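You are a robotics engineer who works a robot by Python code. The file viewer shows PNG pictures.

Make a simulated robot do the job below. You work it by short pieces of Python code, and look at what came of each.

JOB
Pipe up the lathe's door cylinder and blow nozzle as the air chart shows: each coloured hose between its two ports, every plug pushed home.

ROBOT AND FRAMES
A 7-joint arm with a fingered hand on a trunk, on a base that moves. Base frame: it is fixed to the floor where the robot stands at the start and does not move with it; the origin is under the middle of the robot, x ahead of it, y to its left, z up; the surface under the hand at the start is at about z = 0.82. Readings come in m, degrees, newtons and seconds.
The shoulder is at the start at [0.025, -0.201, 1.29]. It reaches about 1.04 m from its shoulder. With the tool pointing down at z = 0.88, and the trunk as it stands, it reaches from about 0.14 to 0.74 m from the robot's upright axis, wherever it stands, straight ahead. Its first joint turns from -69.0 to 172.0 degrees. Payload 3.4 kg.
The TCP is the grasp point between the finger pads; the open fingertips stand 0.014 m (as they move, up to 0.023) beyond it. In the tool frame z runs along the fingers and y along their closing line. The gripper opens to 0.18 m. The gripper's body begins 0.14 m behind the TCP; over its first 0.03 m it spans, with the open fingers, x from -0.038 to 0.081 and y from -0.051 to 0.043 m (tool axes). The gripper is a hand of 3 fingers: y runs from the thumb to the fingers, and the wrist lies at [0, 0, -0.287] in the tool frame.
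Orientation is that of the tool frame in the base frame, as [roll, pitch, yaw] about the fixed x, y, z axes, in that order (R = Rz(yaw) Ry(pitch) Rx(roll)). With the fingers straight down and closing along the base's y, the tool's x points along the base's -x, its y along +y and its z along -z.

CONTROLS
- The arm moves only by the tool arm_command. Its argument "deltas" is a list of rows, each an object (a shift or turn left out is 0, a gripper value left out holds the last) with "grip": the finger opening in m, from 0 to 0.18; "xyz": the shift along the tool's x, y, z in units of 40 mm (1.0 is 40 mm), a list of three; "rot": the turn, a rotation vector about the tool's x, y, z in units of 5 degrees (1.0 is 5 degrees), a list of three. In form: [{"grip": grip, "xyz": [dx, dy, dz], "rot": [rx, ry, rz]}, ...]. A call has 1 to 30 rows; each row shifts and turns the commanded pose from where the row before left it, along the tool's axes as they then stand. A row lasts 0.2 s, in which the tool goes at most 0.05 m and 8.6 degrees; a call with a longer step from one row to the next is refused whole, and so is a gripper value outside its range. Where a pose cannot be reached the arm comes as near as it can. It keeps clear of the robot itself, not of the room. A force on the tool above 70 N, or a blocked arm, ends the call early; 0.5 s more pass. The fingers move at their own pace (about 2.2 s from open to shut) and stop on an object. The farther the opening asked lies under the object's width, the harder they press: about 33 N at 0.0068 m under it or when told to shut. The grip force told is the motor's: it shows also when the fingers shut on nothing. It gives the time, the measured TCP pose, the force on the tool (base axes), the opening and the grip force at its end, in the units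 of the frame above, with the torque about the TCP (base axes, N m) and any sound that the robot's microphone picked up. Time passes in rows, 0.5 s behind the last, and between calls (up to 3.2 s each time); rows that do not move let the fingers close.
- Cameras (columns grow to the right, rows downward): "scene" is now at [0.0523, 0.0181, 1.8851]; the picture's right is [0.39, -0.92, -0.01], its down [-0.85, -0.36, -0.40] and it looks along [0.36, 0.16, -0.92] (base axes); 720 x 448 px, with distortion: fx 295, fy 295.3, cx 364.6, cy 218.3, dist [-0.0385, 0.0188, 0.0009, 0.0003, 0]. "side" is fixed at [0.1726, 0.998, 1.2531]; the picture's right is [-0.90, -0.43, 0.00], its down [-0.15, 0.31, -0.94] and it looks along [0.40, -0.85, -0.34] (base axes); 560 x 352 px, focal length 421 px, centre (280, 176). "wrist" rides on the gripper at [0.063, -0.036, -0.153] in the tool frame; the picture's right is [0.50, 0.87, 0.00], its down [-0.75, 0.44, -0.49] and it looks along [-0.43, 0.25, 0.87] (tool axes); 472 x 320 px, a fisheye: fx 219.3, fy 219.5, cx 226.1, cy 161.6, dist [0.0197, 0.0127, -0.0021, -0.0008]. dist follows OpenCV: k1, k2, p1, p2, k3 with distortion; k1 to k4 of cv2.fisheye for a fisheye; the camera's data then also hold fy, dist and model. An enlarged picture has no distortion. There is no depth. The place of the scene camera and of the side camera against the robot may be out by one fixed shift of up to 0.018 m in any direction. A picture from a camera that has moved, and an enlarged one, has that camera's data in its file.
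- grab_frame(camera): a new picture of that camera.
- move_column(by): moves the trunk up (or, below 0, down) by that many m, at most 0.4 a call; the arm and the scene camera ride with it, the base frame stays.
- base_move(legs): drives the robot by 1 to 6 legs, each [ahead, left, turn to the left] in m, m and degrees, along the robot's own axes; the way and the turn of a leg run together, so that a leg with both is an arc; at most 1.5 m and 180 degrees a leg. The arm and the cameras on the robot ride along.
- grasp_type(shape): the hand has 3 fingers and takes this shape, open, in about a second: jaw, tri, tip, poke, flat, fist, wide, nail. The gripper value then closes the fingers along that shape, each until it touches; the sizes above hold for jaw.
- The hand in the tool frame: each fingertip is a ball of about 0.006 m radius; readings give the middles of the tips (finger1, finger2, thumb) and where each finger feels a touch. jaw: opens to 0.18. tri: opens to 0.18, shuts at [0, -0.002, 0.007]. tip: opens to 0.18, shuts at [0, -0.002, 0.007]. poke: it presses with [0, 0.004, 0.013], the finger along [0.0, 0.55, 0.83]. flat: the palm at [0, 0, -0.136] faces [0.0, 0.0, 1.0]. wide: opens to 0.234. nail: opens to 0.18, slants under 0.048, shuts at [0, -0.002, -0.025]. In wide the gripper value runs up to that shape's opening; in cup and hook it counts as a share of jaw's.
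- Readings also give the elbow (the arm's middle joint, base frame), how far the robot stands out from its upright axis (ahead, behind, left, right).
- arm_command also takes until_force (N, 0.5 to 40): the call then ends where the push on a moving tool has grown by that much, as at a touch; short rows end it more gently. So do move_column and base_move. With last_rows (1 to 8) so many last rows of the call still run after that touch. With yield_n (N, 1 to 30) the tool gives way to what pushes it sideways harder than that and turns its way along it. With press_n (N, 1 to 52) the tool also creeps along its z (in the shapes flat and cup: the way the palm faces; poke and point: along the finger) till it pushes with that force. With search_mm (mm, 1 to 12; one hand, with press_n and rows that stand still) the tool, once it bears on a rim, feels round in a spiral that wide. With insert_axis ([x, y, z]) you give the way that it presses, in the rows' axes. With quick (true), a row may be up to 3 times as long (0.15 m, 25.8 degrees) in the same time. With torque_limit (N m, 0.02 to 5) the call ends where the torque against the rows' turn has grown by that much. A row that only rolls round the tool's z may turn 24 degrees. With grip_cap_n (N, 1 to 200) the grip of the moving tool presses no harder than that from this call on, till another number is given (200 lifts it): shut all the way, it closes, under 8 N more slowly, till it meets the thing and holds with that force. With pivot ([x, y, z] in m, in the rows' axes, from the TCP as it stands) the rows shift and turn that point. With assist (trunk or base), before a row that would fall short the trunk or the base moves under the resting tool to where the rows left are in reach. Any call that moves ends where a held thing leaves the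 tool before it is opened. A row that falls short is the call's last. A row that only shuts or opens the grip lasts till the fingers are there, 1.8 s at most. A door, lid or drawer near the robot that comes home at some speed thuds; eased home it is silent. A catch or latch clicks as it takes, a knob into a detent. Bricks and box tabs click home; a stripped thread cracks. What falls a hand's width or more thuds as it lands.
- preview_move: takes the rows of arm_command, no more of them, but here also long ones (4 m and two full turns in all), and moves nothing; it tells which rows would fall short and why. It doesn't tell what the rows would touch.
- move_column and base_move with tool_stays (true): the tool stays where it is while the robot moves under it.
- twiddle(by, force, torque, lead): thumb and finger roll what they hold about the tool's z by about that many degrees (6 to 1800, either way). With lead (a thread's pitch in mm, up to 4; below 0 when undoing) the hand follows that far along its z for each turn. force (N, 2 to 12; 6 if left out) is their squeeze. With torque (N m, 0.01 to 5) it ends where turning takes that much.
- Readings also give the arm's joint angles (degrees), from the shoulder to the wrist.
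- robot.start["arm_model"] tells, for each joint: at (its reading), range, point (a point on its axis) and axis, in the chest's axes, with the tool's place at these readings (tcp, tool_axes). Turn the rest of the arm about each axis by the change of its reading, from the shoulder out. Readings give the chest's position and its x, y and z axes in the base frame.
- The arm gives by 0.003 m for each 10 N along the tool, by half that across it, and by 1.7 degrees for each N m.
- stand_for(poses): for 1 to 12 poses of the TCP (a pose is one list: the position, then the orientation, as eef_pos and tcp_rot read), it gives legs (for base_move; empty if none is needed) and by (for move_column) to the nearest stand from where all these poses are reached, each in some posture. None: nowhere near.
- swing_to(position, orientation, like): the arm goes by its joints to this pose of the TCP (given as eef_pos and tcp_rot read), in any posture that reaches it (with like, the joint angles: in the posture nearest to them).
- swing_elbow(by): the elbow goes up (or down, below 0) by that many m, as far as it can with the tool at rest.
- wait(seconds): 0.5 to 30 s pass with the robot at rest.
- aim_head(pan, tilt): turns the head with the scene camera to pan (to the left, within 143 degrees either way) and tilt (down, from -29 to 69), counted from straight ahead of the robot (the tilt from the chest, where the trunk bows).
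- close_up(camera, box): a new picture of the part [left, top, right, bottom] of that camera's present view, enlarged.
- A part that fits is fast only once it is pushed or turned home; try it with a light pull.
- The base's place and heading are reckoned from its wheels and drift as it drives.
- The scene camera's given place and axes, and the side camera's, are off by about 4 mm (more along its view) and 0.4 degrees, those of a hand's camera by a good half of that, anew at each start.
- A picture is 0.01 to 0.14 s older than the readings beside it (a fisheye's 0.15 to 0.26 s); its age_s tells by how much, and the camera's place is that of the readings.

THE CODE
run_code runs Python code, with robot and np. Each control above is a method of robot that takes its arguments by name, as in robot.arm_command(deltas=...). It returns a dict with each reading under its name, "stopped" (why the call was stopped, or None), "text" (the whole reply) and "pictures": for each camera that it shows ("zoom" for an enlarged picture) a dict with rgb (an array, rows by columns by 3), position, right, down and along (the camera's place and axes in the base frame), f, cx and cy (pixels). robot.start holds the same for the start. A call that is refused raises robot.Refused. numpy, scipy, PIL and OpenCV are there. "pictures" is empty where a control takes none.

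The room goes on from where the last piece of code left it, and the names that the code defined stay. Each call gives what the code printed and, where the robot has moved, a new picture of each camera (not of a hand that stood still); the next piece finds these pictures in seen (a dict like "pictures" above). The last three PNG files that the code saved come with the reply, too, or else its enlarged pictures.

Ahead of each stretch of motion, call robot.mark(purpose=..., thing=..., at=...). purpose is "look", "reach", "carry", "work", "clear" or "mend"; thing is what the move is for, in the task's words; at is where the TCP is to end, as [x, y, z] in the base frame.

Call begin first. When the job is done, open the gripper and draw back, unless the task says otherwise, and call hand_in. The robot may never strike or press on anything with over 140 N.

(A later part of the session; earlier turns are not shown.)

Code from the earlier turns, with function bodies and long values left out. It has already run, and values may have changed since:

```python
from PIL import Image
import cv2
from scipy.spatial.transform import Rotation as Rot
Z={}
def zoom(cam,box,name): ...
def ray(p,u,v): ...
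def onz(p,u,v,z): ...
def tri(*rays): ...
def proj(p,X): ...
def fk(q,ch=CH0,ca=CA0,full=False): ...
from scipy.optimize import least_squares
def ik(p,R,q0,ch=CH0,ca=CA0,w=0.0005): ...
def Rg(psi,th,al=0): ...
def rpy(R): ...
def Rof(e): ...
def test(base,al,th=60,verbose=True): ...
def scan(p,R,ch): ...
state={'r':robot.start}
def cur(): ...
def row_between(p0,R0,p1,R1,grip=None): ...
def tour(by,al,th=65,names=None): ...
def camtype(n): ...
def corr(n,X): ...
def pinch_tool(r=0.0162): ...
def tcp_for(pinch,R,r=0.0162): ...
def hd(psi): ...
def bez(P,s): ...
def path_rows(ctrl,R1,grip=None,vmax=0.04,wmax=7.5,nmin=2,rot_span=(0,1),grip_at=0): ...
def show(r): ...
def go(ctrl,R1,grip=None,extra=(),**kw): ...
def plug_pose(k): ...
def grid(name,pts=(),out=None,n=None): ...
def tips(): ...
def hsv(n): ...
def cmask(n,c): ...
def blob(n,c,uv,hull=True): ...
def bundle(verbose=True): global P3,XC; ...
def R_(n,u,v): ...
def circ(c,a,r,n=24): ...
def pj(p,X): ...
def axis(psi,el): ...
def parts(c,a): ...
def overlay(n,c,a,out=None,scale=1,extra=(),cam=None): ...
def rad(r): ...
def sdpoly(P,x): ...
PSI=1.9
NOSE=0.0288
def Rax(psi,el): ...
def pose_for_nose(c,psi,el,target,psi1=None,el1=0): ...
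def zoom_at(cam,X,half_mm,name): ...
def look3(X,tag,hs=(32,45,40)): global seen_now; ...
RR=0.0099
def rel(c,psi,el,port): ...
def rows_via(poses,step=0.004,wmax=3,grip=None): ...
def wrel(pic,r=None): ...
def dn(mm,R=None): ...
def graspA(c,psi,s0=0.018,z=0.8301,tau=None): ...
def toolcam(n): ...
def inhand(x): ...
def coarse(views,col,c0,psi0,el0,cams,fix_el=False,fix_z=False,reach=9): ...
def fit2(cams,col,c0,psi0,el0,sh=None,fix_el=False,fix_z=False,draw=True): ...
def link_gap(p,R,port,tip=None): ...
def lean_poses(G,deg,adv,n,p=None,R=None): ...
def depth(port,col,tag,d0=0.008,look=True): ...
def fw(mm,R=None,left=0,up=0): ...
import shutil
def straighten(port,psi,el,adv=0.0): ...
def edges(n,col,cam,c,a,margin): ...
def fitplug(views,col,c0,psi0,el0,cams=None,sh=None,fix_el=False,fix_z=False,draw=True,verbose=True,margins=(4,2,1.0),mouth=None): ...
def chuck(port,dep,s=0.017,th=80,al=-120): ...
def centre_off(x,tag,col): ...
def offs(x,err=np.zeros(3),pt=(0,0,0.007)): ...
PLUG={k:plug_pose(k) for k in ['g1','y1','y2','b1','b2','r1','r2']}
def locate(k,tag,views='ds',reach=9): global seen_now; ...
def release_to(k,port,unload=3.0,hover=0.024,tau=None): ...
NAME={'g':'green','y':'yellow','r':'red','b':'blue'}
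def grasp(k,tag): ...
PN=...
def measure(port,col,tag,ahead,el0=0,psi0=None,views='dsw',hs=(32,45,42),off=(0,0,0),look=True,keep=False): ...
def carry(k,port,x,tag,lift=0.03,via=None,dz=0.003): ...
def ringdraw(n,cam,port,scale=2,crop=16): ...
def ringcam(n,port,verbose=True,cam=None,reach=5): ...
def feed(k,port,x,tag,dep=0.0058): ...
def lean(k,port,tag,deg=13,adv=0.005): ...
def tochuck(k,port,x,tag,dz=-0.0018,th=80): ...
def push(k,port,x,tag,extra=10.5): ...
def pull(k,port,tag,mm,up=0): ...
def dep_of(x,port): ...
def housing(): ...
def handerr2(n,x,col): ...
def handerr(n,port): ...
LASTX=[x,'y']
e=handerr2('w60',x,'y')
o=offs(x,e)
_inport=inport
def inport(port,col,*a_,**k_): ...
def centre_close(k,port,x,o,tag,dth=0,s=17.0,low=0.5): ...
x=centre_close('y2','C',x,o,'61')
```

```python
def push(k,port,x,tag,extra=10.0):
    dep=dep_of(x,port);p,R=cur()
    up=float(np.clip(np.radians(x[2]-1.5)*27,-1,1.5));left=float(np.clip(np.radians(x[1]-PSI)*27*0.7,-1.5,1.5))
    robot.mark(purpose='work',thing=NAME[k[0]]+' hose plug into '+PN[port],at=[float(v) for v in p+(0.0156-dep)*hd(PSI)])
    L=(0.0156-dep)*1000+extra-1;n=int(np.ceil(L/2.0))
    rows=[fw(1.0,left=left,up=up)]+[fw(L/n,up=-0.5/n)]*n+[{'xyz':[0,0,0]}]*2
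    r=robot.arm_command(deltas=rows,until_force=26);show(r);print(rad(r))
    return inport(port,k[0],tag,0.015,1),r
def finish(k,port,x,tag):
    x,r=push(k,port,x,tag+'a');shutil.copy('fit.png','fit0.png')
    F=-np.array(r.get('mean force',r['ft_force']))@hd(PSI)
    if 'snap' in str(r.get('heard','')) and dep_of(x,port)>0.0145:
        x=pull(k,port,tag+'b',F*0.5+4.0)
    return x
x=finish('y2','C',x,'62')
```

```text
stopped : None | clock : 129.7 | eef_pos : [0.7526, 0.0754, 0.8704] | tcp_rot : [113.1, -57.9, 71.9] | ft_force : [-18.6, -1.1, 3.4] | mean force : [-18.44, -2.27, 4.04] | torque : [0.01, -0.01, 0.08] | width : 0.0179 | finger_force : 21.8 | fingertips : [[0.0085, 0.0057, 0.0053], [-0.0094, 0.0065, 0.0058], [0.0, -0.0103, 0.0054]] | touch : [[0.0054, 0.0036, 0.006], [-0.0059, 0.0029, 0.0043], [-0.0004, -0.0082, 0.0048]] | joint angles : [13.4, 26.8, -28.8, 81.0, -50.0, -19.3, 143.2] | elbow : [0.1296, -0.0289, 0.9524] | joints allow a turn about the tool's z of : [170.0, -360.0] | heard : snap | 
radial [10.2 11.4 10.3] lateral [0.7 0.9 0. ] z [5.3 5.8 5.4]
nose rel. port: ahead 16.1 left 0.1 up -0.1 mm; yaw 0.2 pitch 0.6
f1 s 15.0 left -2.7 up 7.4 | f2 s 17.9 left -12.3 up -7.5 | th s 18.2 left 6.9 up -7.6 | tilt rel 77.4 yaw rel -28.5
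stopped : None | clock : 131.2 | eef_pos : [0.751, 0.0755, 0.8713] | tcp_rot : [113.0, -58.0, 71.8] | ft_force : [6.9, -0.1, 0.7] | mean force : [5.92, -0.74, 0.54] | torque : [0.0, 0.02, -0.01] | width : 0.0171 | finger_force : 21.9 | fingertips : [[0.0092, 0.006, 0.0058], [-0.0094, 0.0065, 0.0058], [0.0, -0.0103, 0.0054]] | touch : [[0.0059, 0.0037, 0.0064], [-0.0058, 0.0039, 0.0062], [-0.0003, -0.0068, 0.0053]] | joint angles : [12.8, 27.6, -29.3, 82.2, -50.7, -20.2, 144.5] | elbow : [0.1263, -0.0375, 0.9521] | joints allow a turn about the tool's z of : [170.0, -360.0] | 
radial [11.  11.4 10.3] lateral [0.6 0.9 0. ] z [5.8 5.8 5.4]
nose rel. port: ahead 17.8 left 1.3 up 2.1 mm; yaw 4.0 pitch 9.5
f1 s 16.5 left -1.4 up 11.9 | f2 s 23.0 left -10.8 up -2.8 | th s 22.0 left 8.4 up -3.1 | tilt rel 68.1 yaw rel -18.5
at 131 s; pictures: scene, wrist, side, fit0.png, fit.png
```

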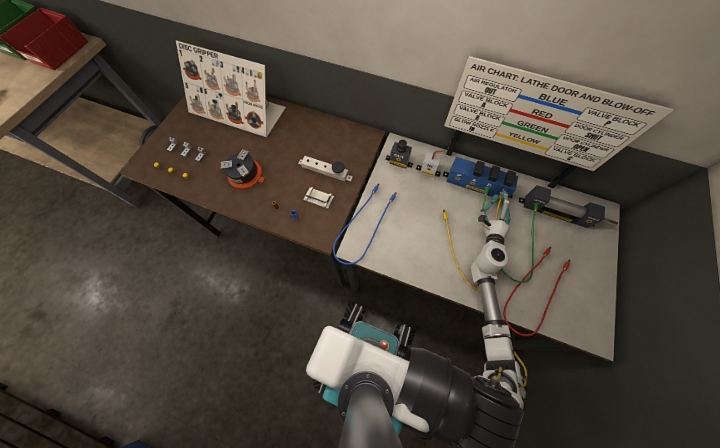

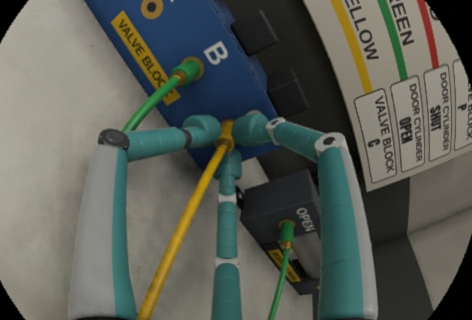

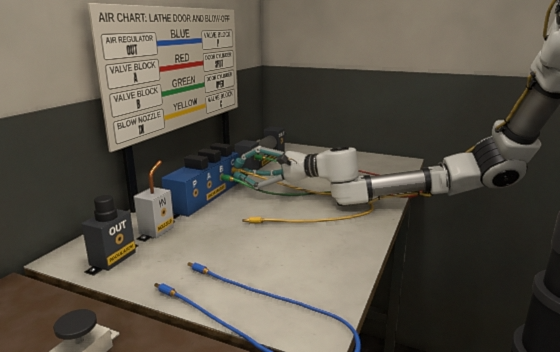

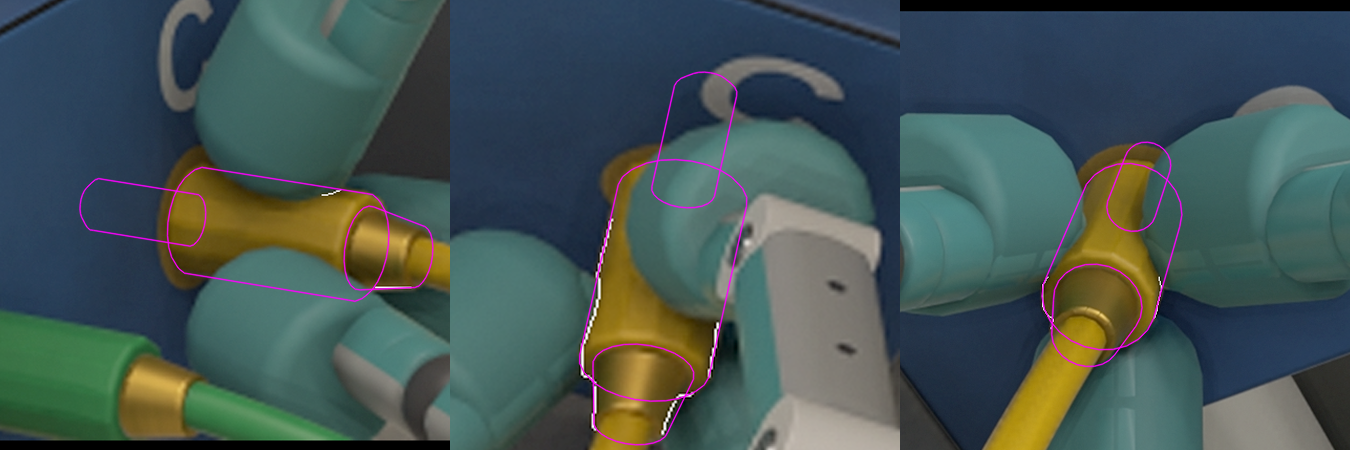

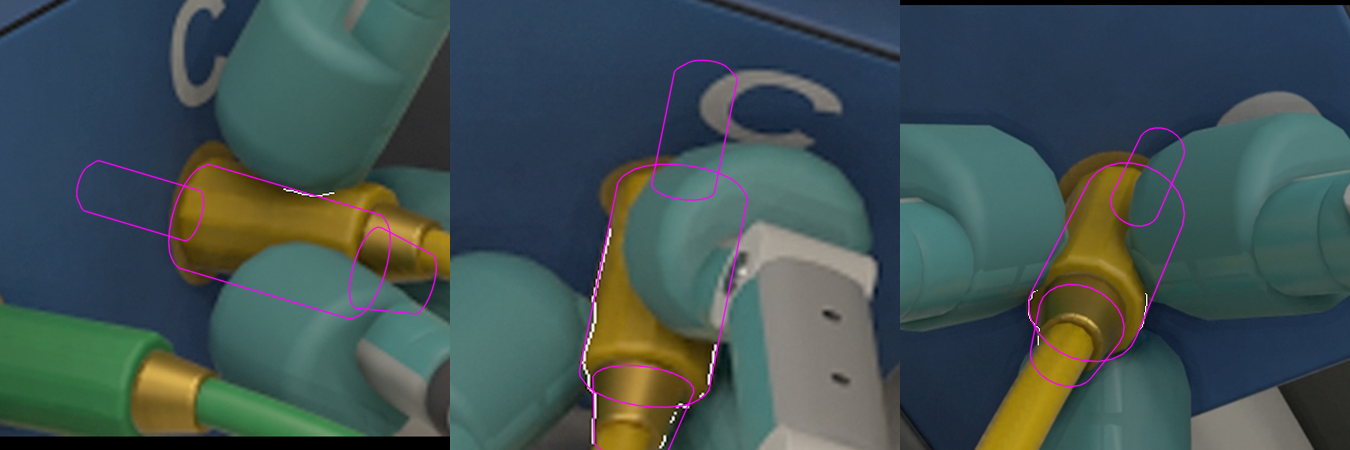

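```python
for c in ['scene','side','wrist']:
    r=robot.grab_frame(camera=c);p=r['pictures'][c]
    im=Image.fromarray(p['rgb']);im=im.resize((im.width*2,im.height*2),Image.LANCZOS);im.save('now_'+c+'.png')
```

```text
at 131 s; pictures: now_scene.png, now_side.png, now_wrist.png
```

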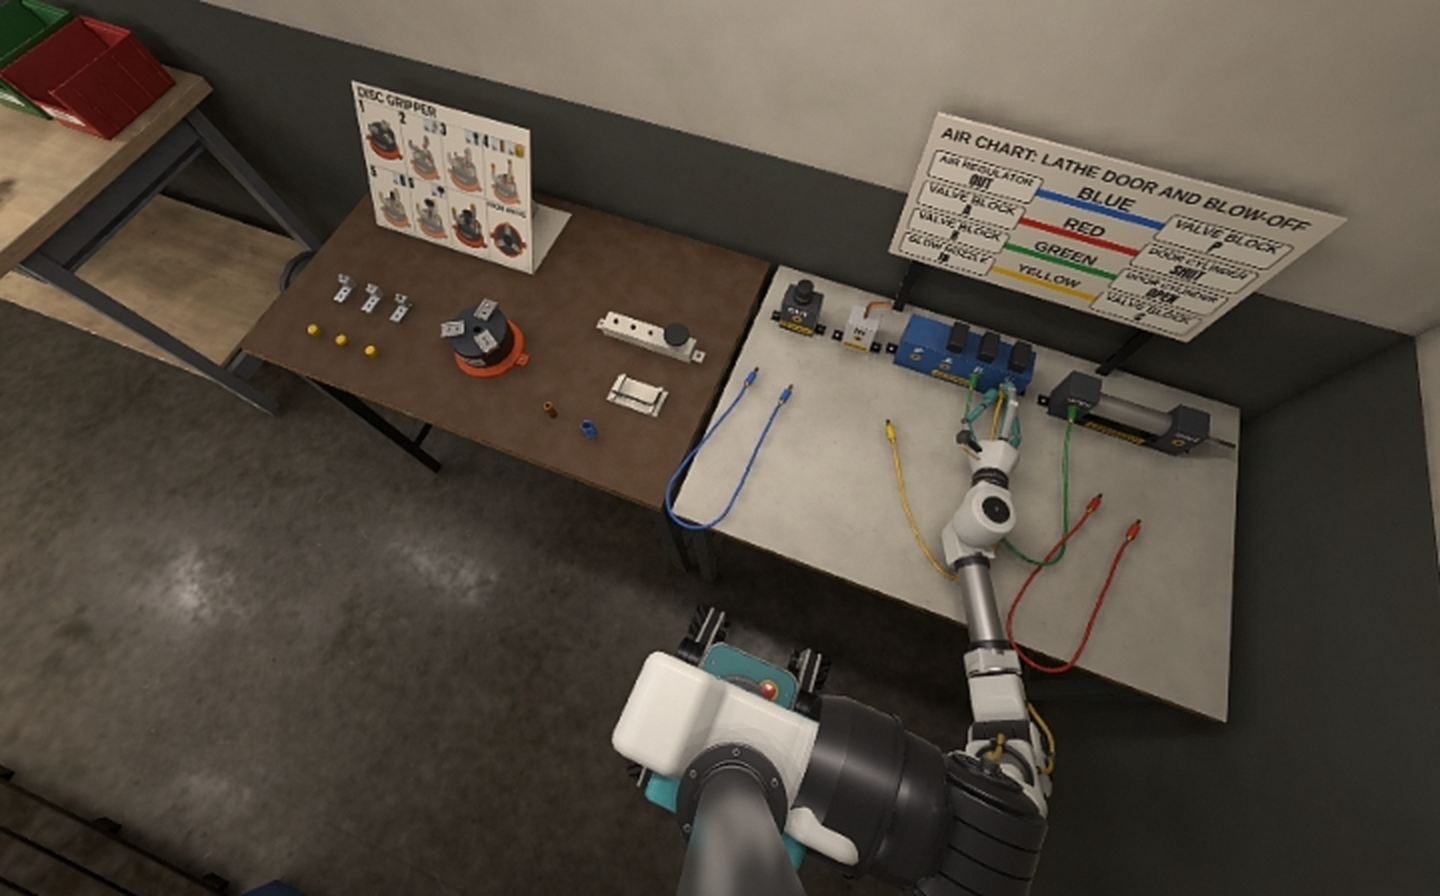

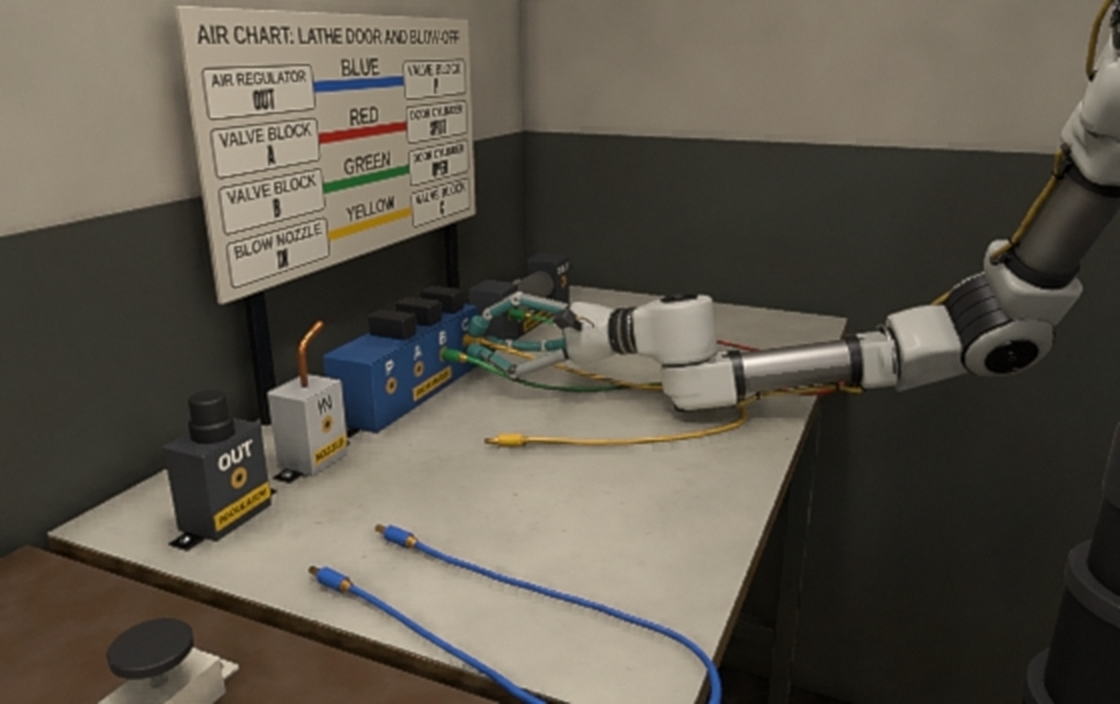

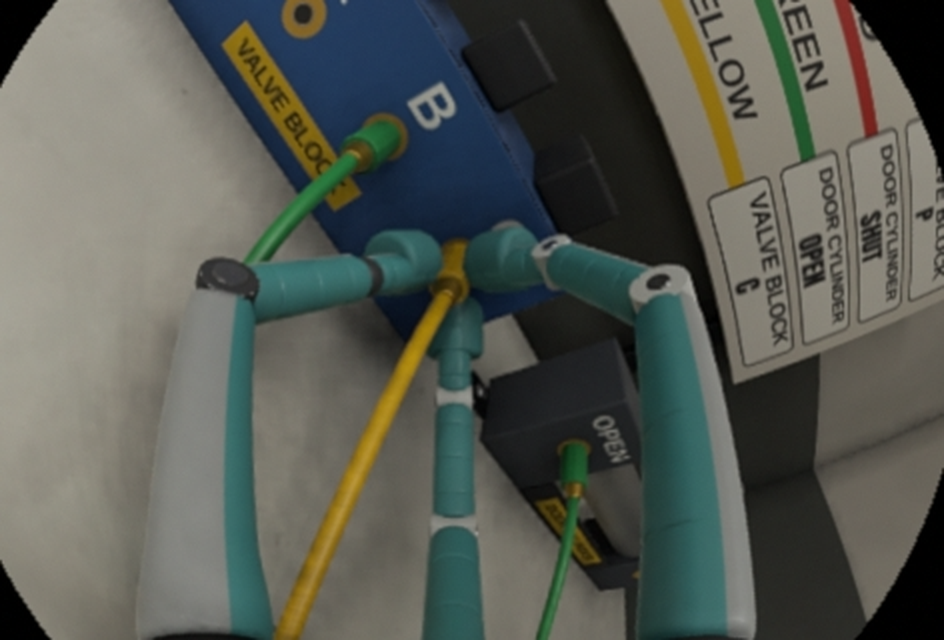

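```python
zoom('side',[234,207,274,232],'dq');zoom('scene',[426,203,466,228],'sq')
pd=corr('dq',XC);ps_=corr('sq',XC)
for n,p in (('dq',pd),('sq',ps_)):
    m=cmask(n,'y');v,u=np.nonzero(m);print(n,Z[n]['rgb'].shape,len(u))
```

```text
dq (352, 560, 3) 26026
sq (450, 720, 3) 11958
at 131 s; pictures: dq.png, sq.png
```

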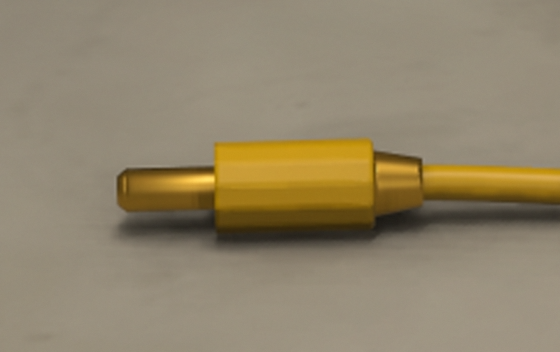

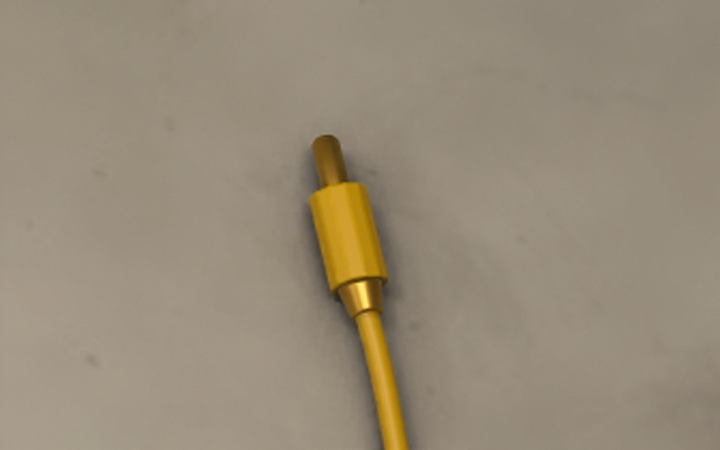

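```python
c1=onz(pd,295,186,0.8298);t1=onz(pd,118,190,0.8298);c2=onz(ps_,348,235,0.8298);t2=onz(ps_,325,138,0.8298)
print(c1,c2,np.degrees(np.arctan2(*(t1-c1)[1::-1])),np.degrees(np.arctan2(*(t2-c2)[1::-1])))
PLUG['y1']=(c2,np.degrees(np.arctan2(*(t2-c2)[1::-1])))
x=locate('y1','63');print(x)
```

```text
[0.6097 0.2519 0.8298] [0.6117 0.2518 0.8298] 28.653920756366567 29.088592643079163
plug [0.6101 0.2517 0.8298] psi 29.4 el -0.0 shifts [ 0.   0.2  0.4 -0.3] n [108, 127] cost 14.3
(array([0.6101, 0.2517, 0.8298]), np.float64(29.35928852138763), np.float64(-9.062776839674246e-05))
at 131 s; pictures: fit.png
```

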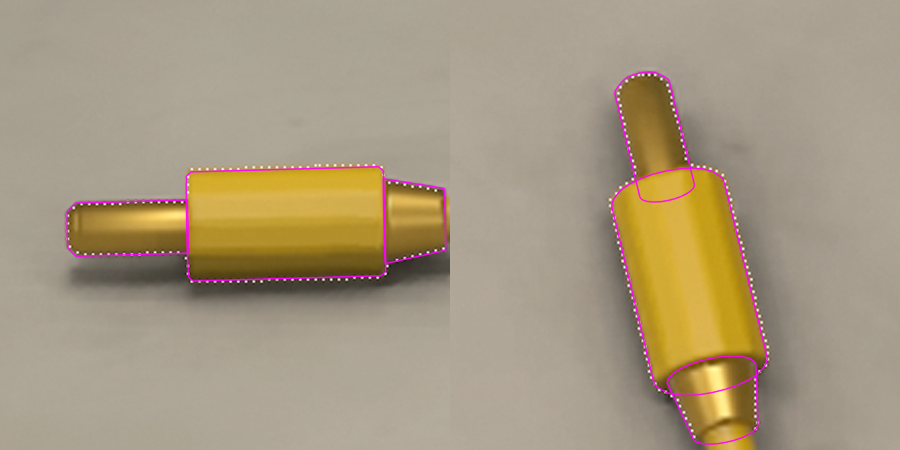

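```python
release_to('y1','C',unload=2.5)
x=locate('y1','64',views='w');inhand(x)
```

```text
every row is in reach
stopped : None | clock : 135.4 | eef_pos : [0.6068, 0.2435, 0.8612] | tcp_rot : [179.8, -12.0, 29.3] | ft_force : [-0.2, 0.0, 0.1] | torque : [-0.01, -0.01, 0.03] | width : 0.0327 | finger_force : 0.1 | fingertips : [[0.0198, 0.0113, 0.0066], [-0.0203, 0.0102, 0.0074], [-0.0003, -0.0231, 0.0068]] | joint angles : [47.0, 27.8, -55.7, 103.5, 47.8, -95.8, 118.2] | elbow : [0.2968, -0.0282, 1.0567] | joints allow a turn about the tool's z of : [110.0, -310.0] | 
  rows 14 err mm [-0.2 -0.7  0.3] rot err [-0.17 -0.1  -0.1 ]
radial [22.8 22.7 23.1] lateral [-0.1 -1.3 -0.3] z [6.6 7.4 6.8]
plug [0.6112 0.2498 0.8298] psi 29.6 el -0.0 shifts [0. 0.] n [102] cost 4.7
f1 s -0.7 left -14.7 up 29.1 | f2 s 38.3 left -13.4 up 20.0 | th s 18.7 left 19.8 up 24.6 | tilt rel 12.0 yaw rel 0.3
at 135 s; pictures: scene, wrist, side, fit.png
```

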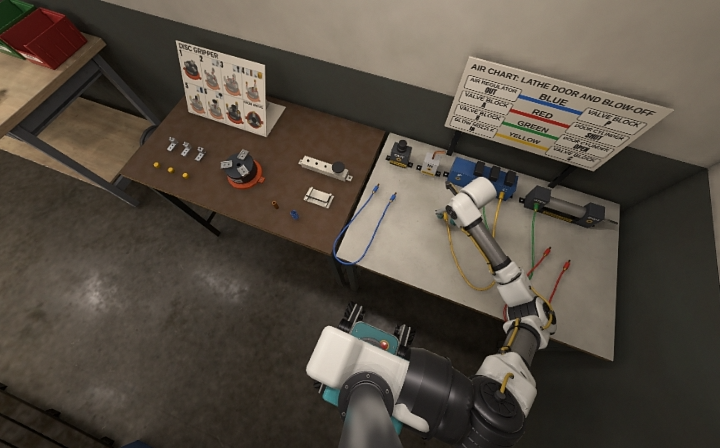

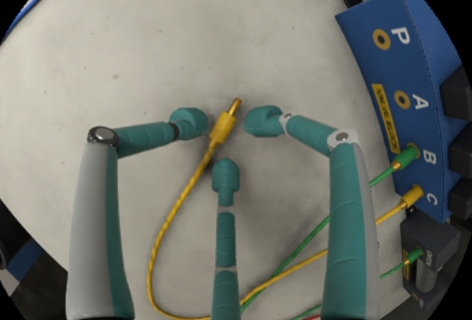

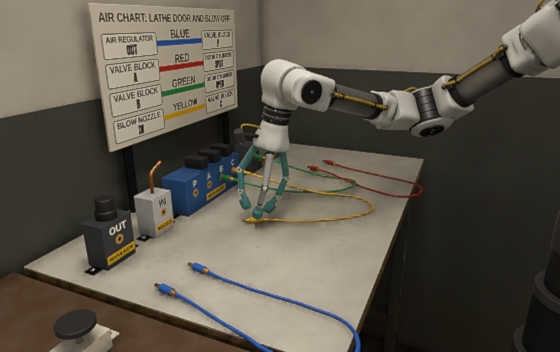

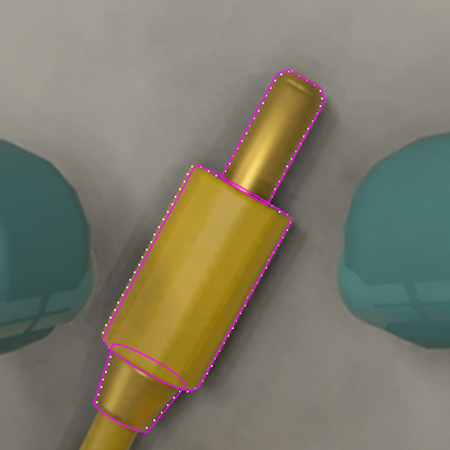

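```python
x=grasp('y1','65')
```

```text
stopped : stopped in row 10: the force on the tool changed by as much as was asked; the commanded pose now lies on the row's line, as far along as the tool got | clock : 137.8 | eef_pos : [0.6113, 0.242, 0.8378] | tcp_rot : [179.9, -11.9, 29.8] | ft_force : [-0.8, 0.4, 2.8] | torque : [-0.05, 0.02, -0.03] | width : 0.0285 | finger_force : 0.0 | fingertips : [[0.0182, 0.0103, 0.0074], [-0.0178, 0.0104, 0.0063], [0.0004, -0.0204, 0.0072]] | touch : [None, [-0.0186, 0.0066, 0.0144], None] | joint angles : [45.8, 27.4, -56.4, 101.1, 46.5, -93.2, 116.5] | elbow : [0.2866, -0.0243, 1.0499] | joints allow a turn about the tool's z of : [110.0, -310.0] | stopped in row 10 : the force on the tool changed by as much as was asked; the commanded pose now lies on the row's line, as far along as the tool got | 
radial [20.9 20.6 20.4] lateral [-0.2  0.1  0.4] z [7.4 6.3 7.2]
stopped : None | clock : 140.3 | eef_pos : [0.6096, 0.2418, 0.8359] | tcp_rot : [179.9, -12.1, 29.7] | ft_force : [-0.7, -1.0, 4.9] | mean force : [-0.81, -0.99, 4.18] | torque : [0.01, 0.01, -0.02] | width : 0.0159 | finger_force : 6.5 | fingertips : [[0.0092, 0.0064, 0.0054], [-0.0099, 0.0066, 0.0067], [-0.0005, -0.0151, 0.0076]] | touch : [[0.0083, 0.001, 0.0087], [-0.0091, 0.0024, 0.008], [-0.0001, -0.0109, 0.0075]] | joint angles : [45.6, 27.5, -56.4, 101.1, 46.3, -92.9, 116.4] | elbow : [0.2878, -0.0275, 1.048] | joints allow a turn about the tool's z of : [110.0, -310.0] | 
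radial [11.2 11.9 15.1] lateral [ 0.9  0.8 -0.5] z [5.4 6.7 7.6]
plug [0.6139 0.2501 0.8298] psi 33.9 el -0.0 shifts [0. 0.] n [115] cost 3.7
f1 s 11.5 left -11.6 up 2.8 | f2 s 29.9 left -10.5 up -2.5 | th s 19.0 left 10.5 up -1.5 | tilt rel 12.1 yaw rel 4.3
at 140 s; pictures: scene, wrist, side, fit.png
```

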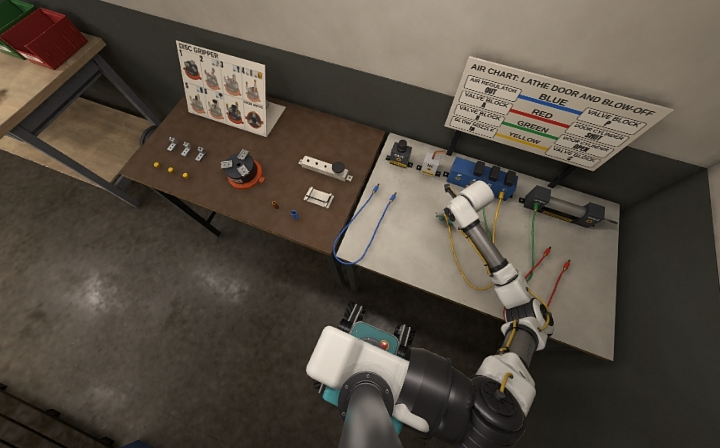

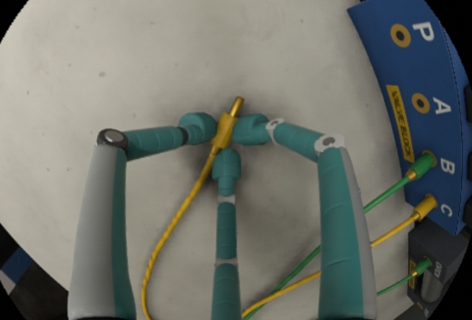

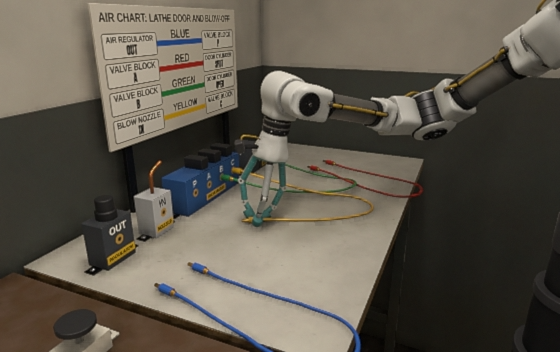

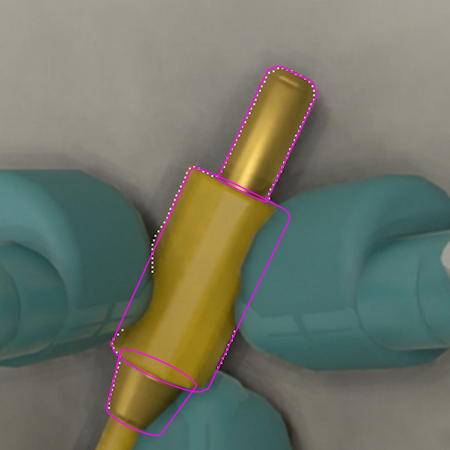

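```python
x,cams=carry('y1','IN',(x[0],x[1]+1.5,0),'66',lift=0.035,dz=0.0035)
```

```text
every row is in reach
stopped : None | clock : 144.3 | eef_pos : [0.718, 0.3753, 0.881] | tcp_rot : [-179.9, -11.9, -3.8] | ft_force : [0.4, -0.3, 0.2] | torque : [-0.01, -0.02, -0.02] | width : 0.0156 | finger_force : 6.4 | fingertips : [[0.009, 0.0043, 0.0057], [-0.0099, 0.0066, 0.0067], [-0.0005, -0.0151, 0.0076]] | touch : [[0.0089, 0.0002, 0.0106], [-0.0094, 0.0015, 0.0062], [-0.0001, -0.0128, 0.0078]] | joint angles : [60.4, -0.9, -57.8, 63.3, 37.6, -93.7, 143.7] | elbow : [0.3672, 0.1595, 1.1092] | joints allow a turn about the tool's z of : [50.0, -330.0] | 
  rows 15 err mm [-1.2  2.2 -1. ] rot err [ 0.21  0.19 -0.  ]
radial [ 9.9 11.9 15.1] lateral [-0.8  0.8 -0.5] z [5.7 6.7 7.6]
d66 ring shift mm [0.42 0.24] score 0.64
s66 no ring
w66 ring shift mm [ 0.74 -0.67] score 0.54
plug [0.7258 0.3812 0.8727] psi 1.5 el -2.9 shifts [-0.   0.   0.   0.   0.1  0.3] n [99, 0, 115] cost 7.3
nose rel. port: ahead -9.4 left 3.4 up -1.1 mm; yaw -0.4 pitch -2.9
f1 s 11.7 left -10.9 up 4.6 | f2 s 29.8 left -11.5 up -1.2 | th s 18.5 left 9.2 up 0.5 | tilt rel 14.7 yaw rel 5.5
at 144 s; pictures: scene, wrist, side, fit.png
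```

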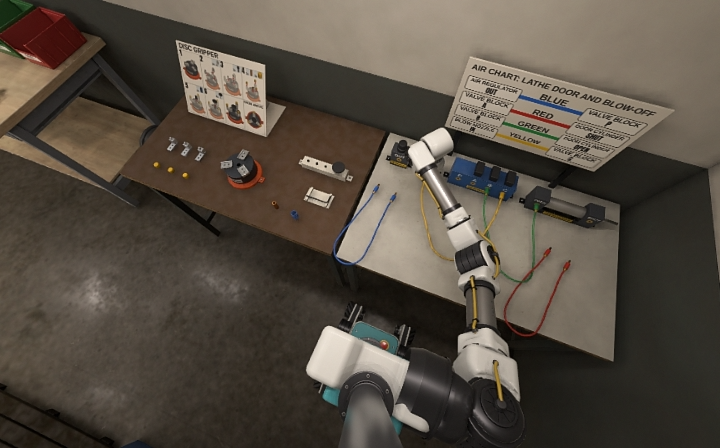

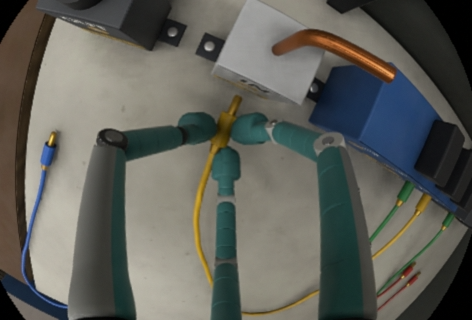

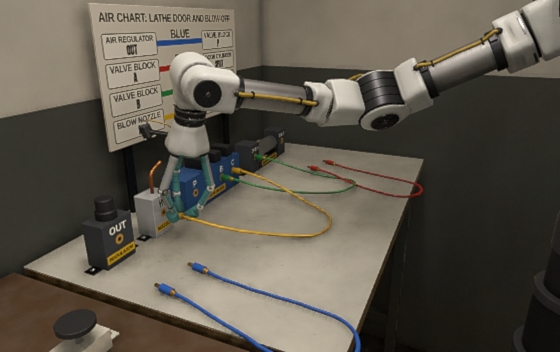

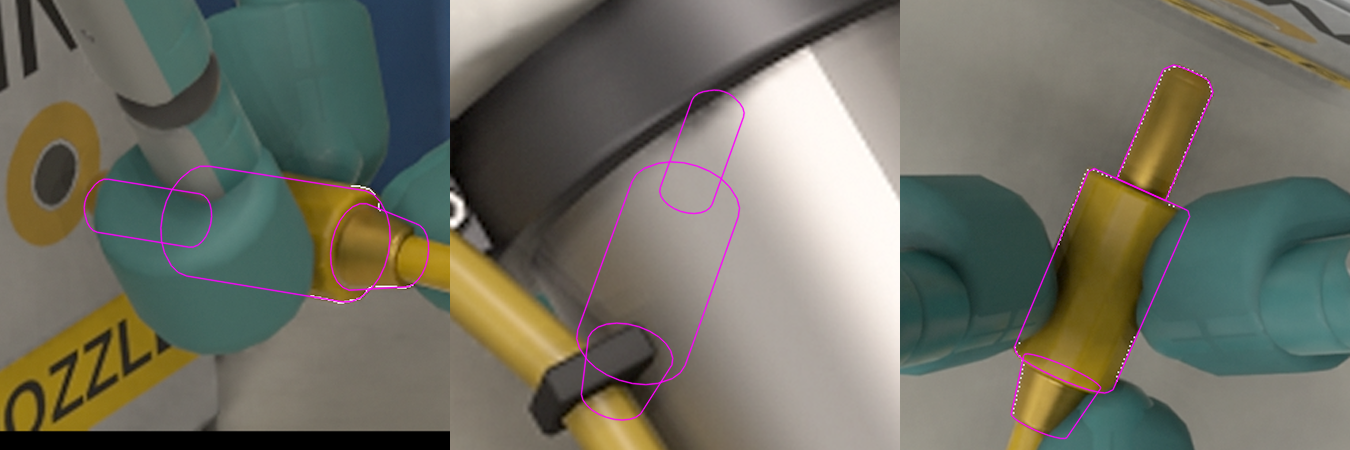

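```python
def overlay(n,cam,x,port,out,sc=2):
    im=cv2.resize(Z[n]['rgb'],None,fx=sc,fy=sc,interpolation=cv2.INTER_CUBIC).copy()
    for rr in (RR,0.0036):
        P=pj(cam,circ(P3[port],hd(PSI),rr,48));cv2.polylines(im,[np.round((P+0.5)*sc*8).astype(np.int32)],True,(0,255,0),1,cv2.LINE_AA,3)
    for P in parts(x[0],axis(x[1],x[2])):
        h=cv2.convexHull(np.round((pj(cam,P)+0.5)*sc*8).astype(np.int32));cv2.polylines(im,[h],True,(255,0,255),1,cv2.LINE_AA,3)
    Image.fromarray(im).save(out)
overlay('w66',cams['w66'],x,'IN','ow.png');overlay('d66',cams['d66'],x,'IN','od.png')
```

```text
at 144 s; pictures: ow.png, od.png
```

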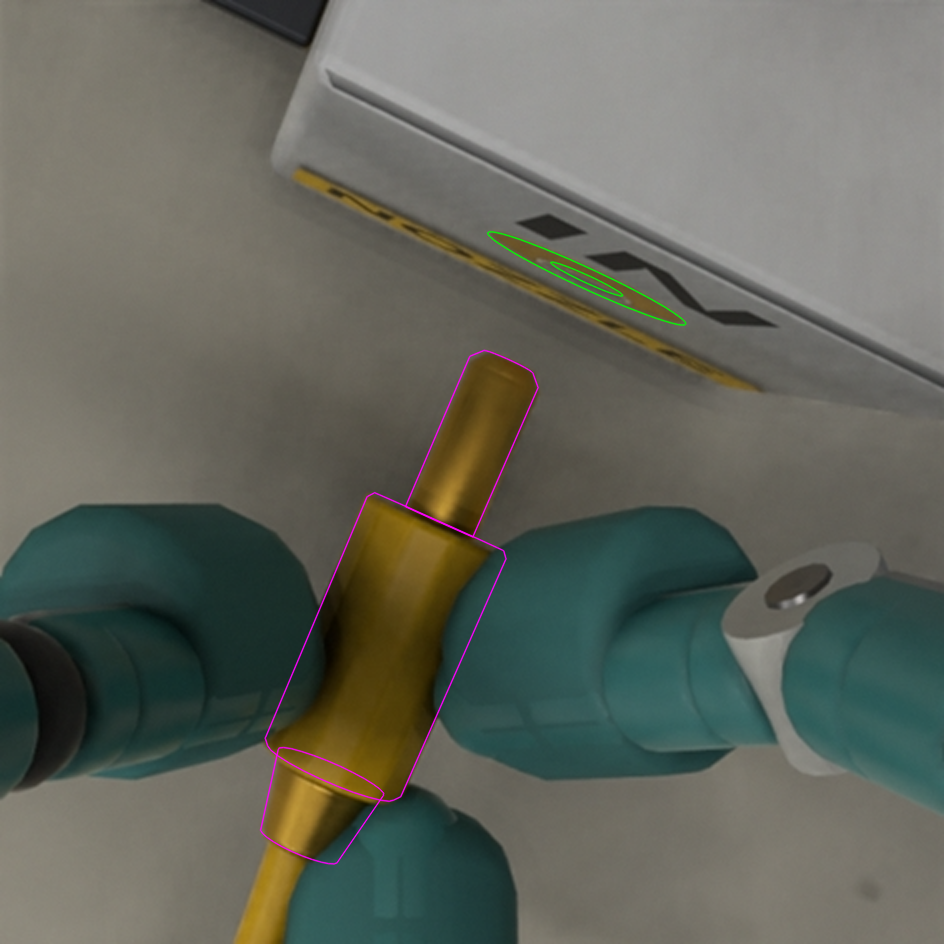

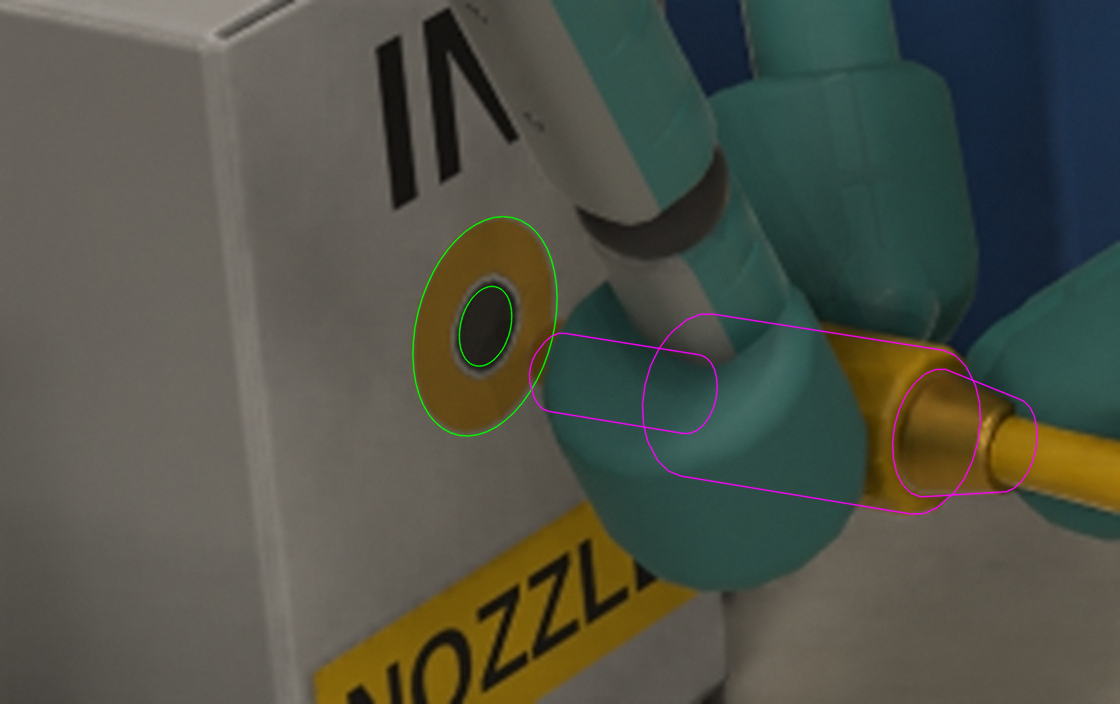

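```python
im=Z['d66']['rgb'].astype(float)
crop=im[130:270,225:540];crop=np.clip((crop/255)**0.7*255*1.2,0,255).astype(np.uint8)
sc=4;big=cv2.resize(crop,None,fx=sc,fy=sc,interpolation=cv2.INTER_CUBIC).copy();raw=big.copy()
for P in parts(x[0],axis(x[1],x[2])):
    h=cv2.convexHull(np.round((pj(cams['d66'],P)-[225,130]+0.5)*sc*8).astype(np.int32));cv2.polylines(big,[h],True,(255,0,255),1,cv2.LINE_AA,3)
Image.fromarray(np.r_[raw,big]).save('od.png')
print(cams['d66']['f']/np.linalg.norm(x[0]-cams['d66']['position'])/1000*sc,'px/mm')
```

```text
22.10640454188874 px/mm
at 144 s; pictures: od.png
```

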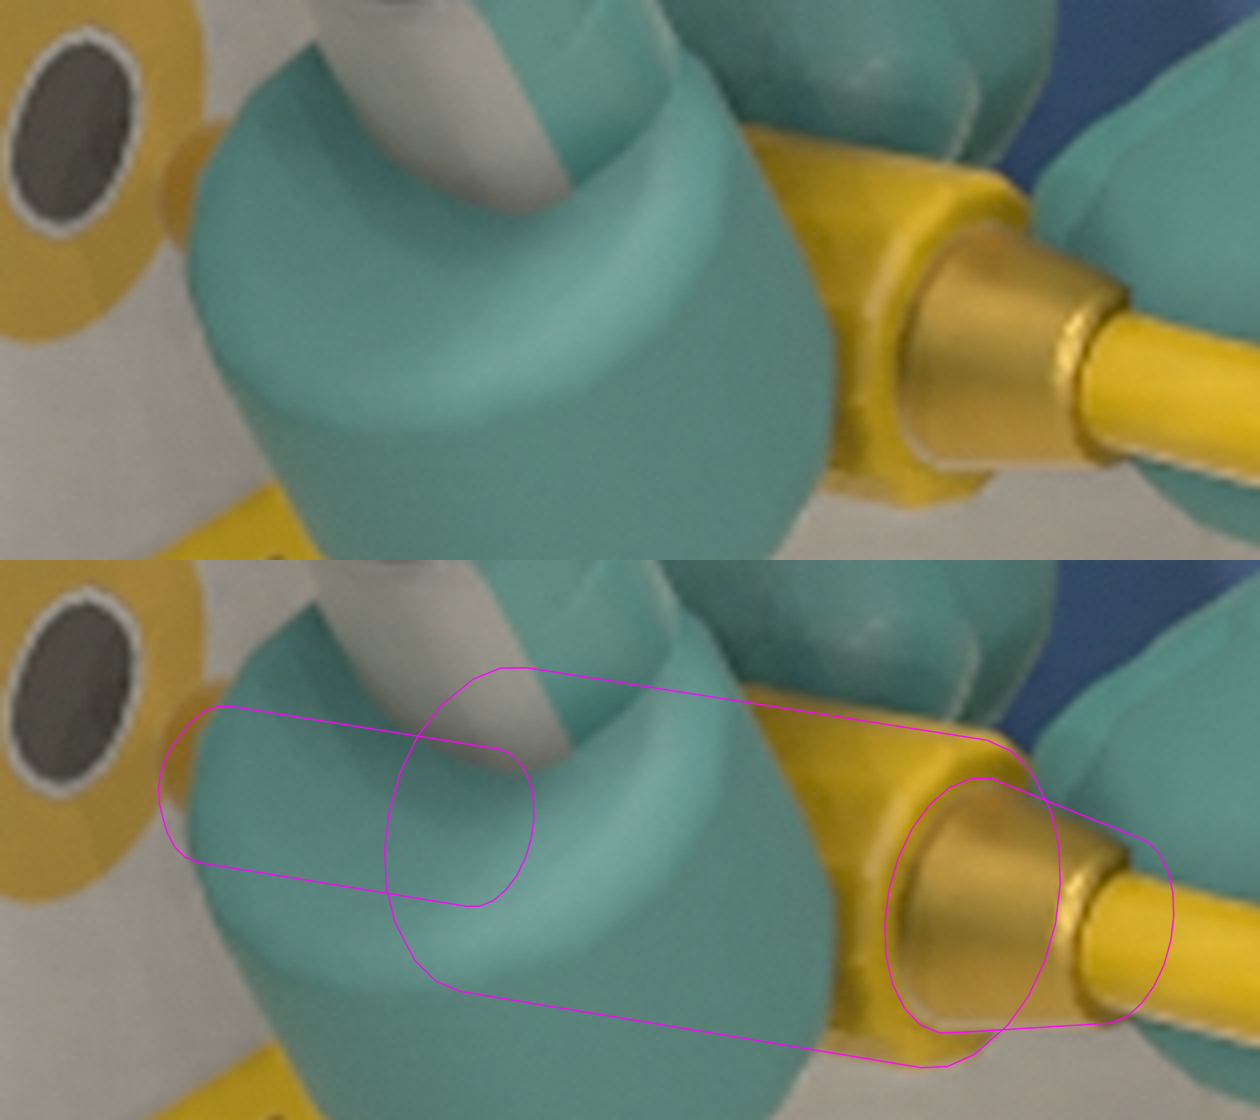

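```python
x=(x[0]+np.array([0.0002,0,0.0006]),x[1],-1.3);rel(*x,'IN')
x=feed('y1','IN',x,'67',dep=0.0055)
```

```text
nose rel. port: ahead -9.2 left 3.4 up 0.3 mm; yaw -0.4 pitch -1.3
stopped : None | clock : 146.5 | eef_pos : [0.7311, 0.3699, 0.8791] | tcp_rot : [-179.6, -13.0, -3.6] | ft_force : [-1.6, -0.9, 0.4] | mean force : [-1.61, -0.46, -0.08] | torque : [0.04, 0.02, 0.01] | width : 0.0159 | finger_force : 6.1 | fingertips : [[0.009, 0.0043, 0.0057], [-0.0099, 0.0066, 0.0067], [-0.0005, -0.0151, 0.0076]] | touch : [[0.0091, 0.0003, 0.0097], [-0.0087, 0.0017, 0.0072], [-0.0001, -0.0116, 0.0082]] | joint angles : [61.1, -1.4, -58.0, 60.6, 37.2, -91.3, 142.2] | elbow : [0.3681, 0.1605, 1.1112] | joints allow a turn about the tool's z of : [50.0, -330.0] | 
radial [ 9.9 11.9 15.1] lateral [-0.8  0.8 -0.5] z [5.7 6.7 7.6]
gaps [17.2, 3.0, 1.9]
nose rel. port: ahead 3.6 left -0.1 up -0.0 mm; yaw 0.4 pitch 1.6
f1 s 11.4 left -12.9 up 3.9 | f2 s 29.9 left -13.3 up -0.9 | th s 18.4 left 7.4 up 0.2 | tilt rel 11.4 yaw rel 5.9
at 147 s; pictures: scene, wrist, side, fit.png
```

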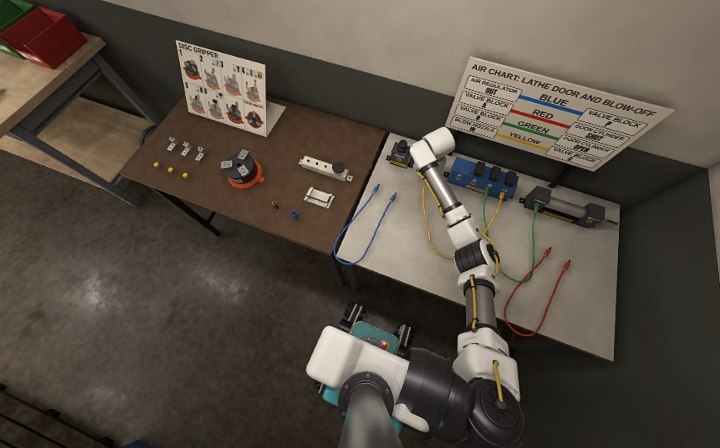

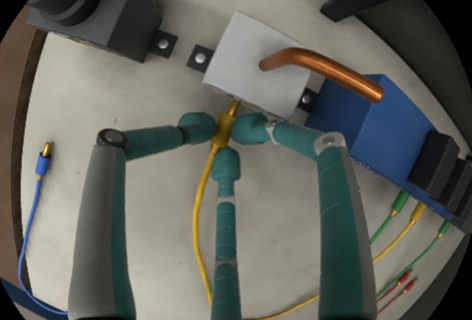

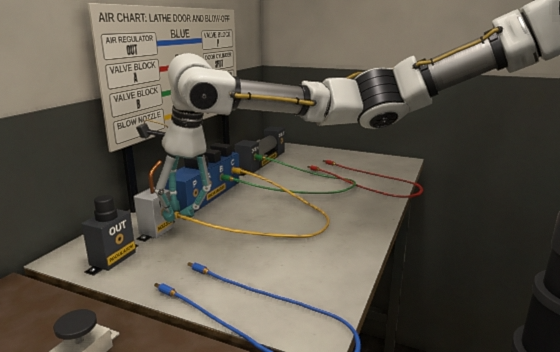

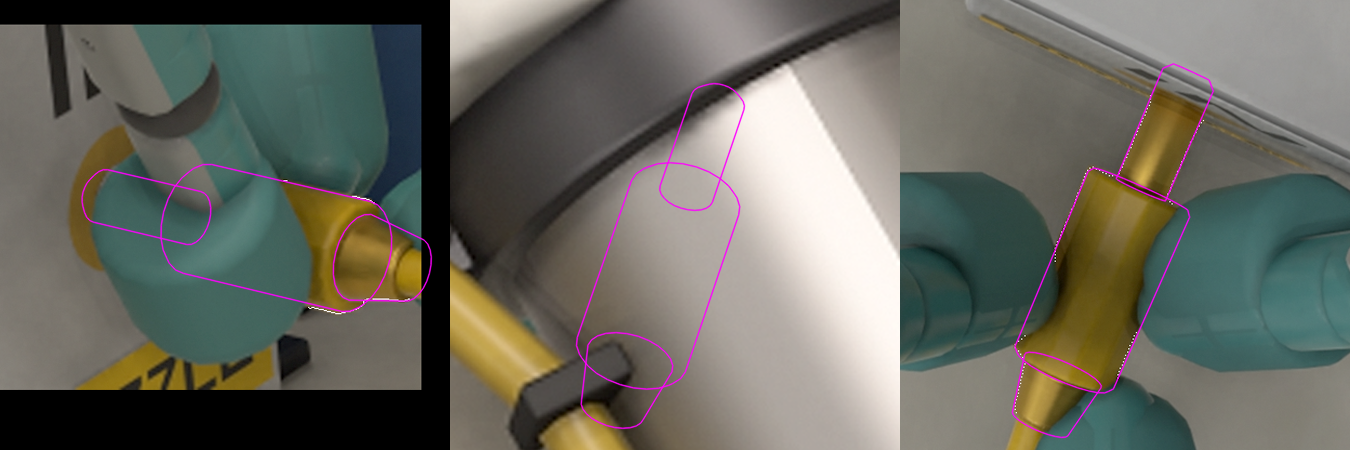

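```python
x=lean('y1','IN','68',deg=14,adv=0.0058)
```

```text
stopped : stopped in row 6: the force on the tool changed by as much as was asked; the commanded pose now lies on the row's line, as far along as the tool got | clock : 148.2 | eef_pos : [0.7349, 0.3707, 0.8775] | tcp_rot : [-179.0, -23.2, -3.6] | ft_force : [-1.7, 0.2, -0.1] | torque : [0.03, -0.01, 0.04] | width : 0.0165 | finger_force : 6.1 | fingertips : [[0.0102, 0.0053, 0.0061], [-0.0111, 0.0062, 0.0078], [-0.0005, -0.0151, 0.0076]] | touch : [[0.0103, 0.001, 0.0111], [-0.0095, 0.0014, 0.007], [-0.0001, -0.0113, 0.0082]] | joint angles : [56.0, 3.5, -61.2, 72.6, 28.7, -87.3, 148.3] | elbow : [0.3527, 0.1338, 1.0816] | joints allow a turn about the tool's z of : [50.0, -350.0] | stopped in row 6 : the force on the tool changed by as much as was asked; the commanded pose now lies on the row's line, as far along as the tool got | 
radial [11.5 12.7 15.1] lateral [-0.5 -0.2 -0.5] z [6.1 7.8 7.6]
gaps [11.7, 3.5, 4.8]
nose rel. port: ahead 6.9 left 0.1 up 0.4 mm; yaw 0.9 pitch 4.4
f1 s 9.2 left -13.2 up 5.0 | f2 s 28.8 left -11.9 up -3.5 | th s 16.6 left 8.2 up 0.3 | tilt rel 18.7 yaw rel 6.4
at 148 s; pictures: scene, wrist, side, fit.png
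```

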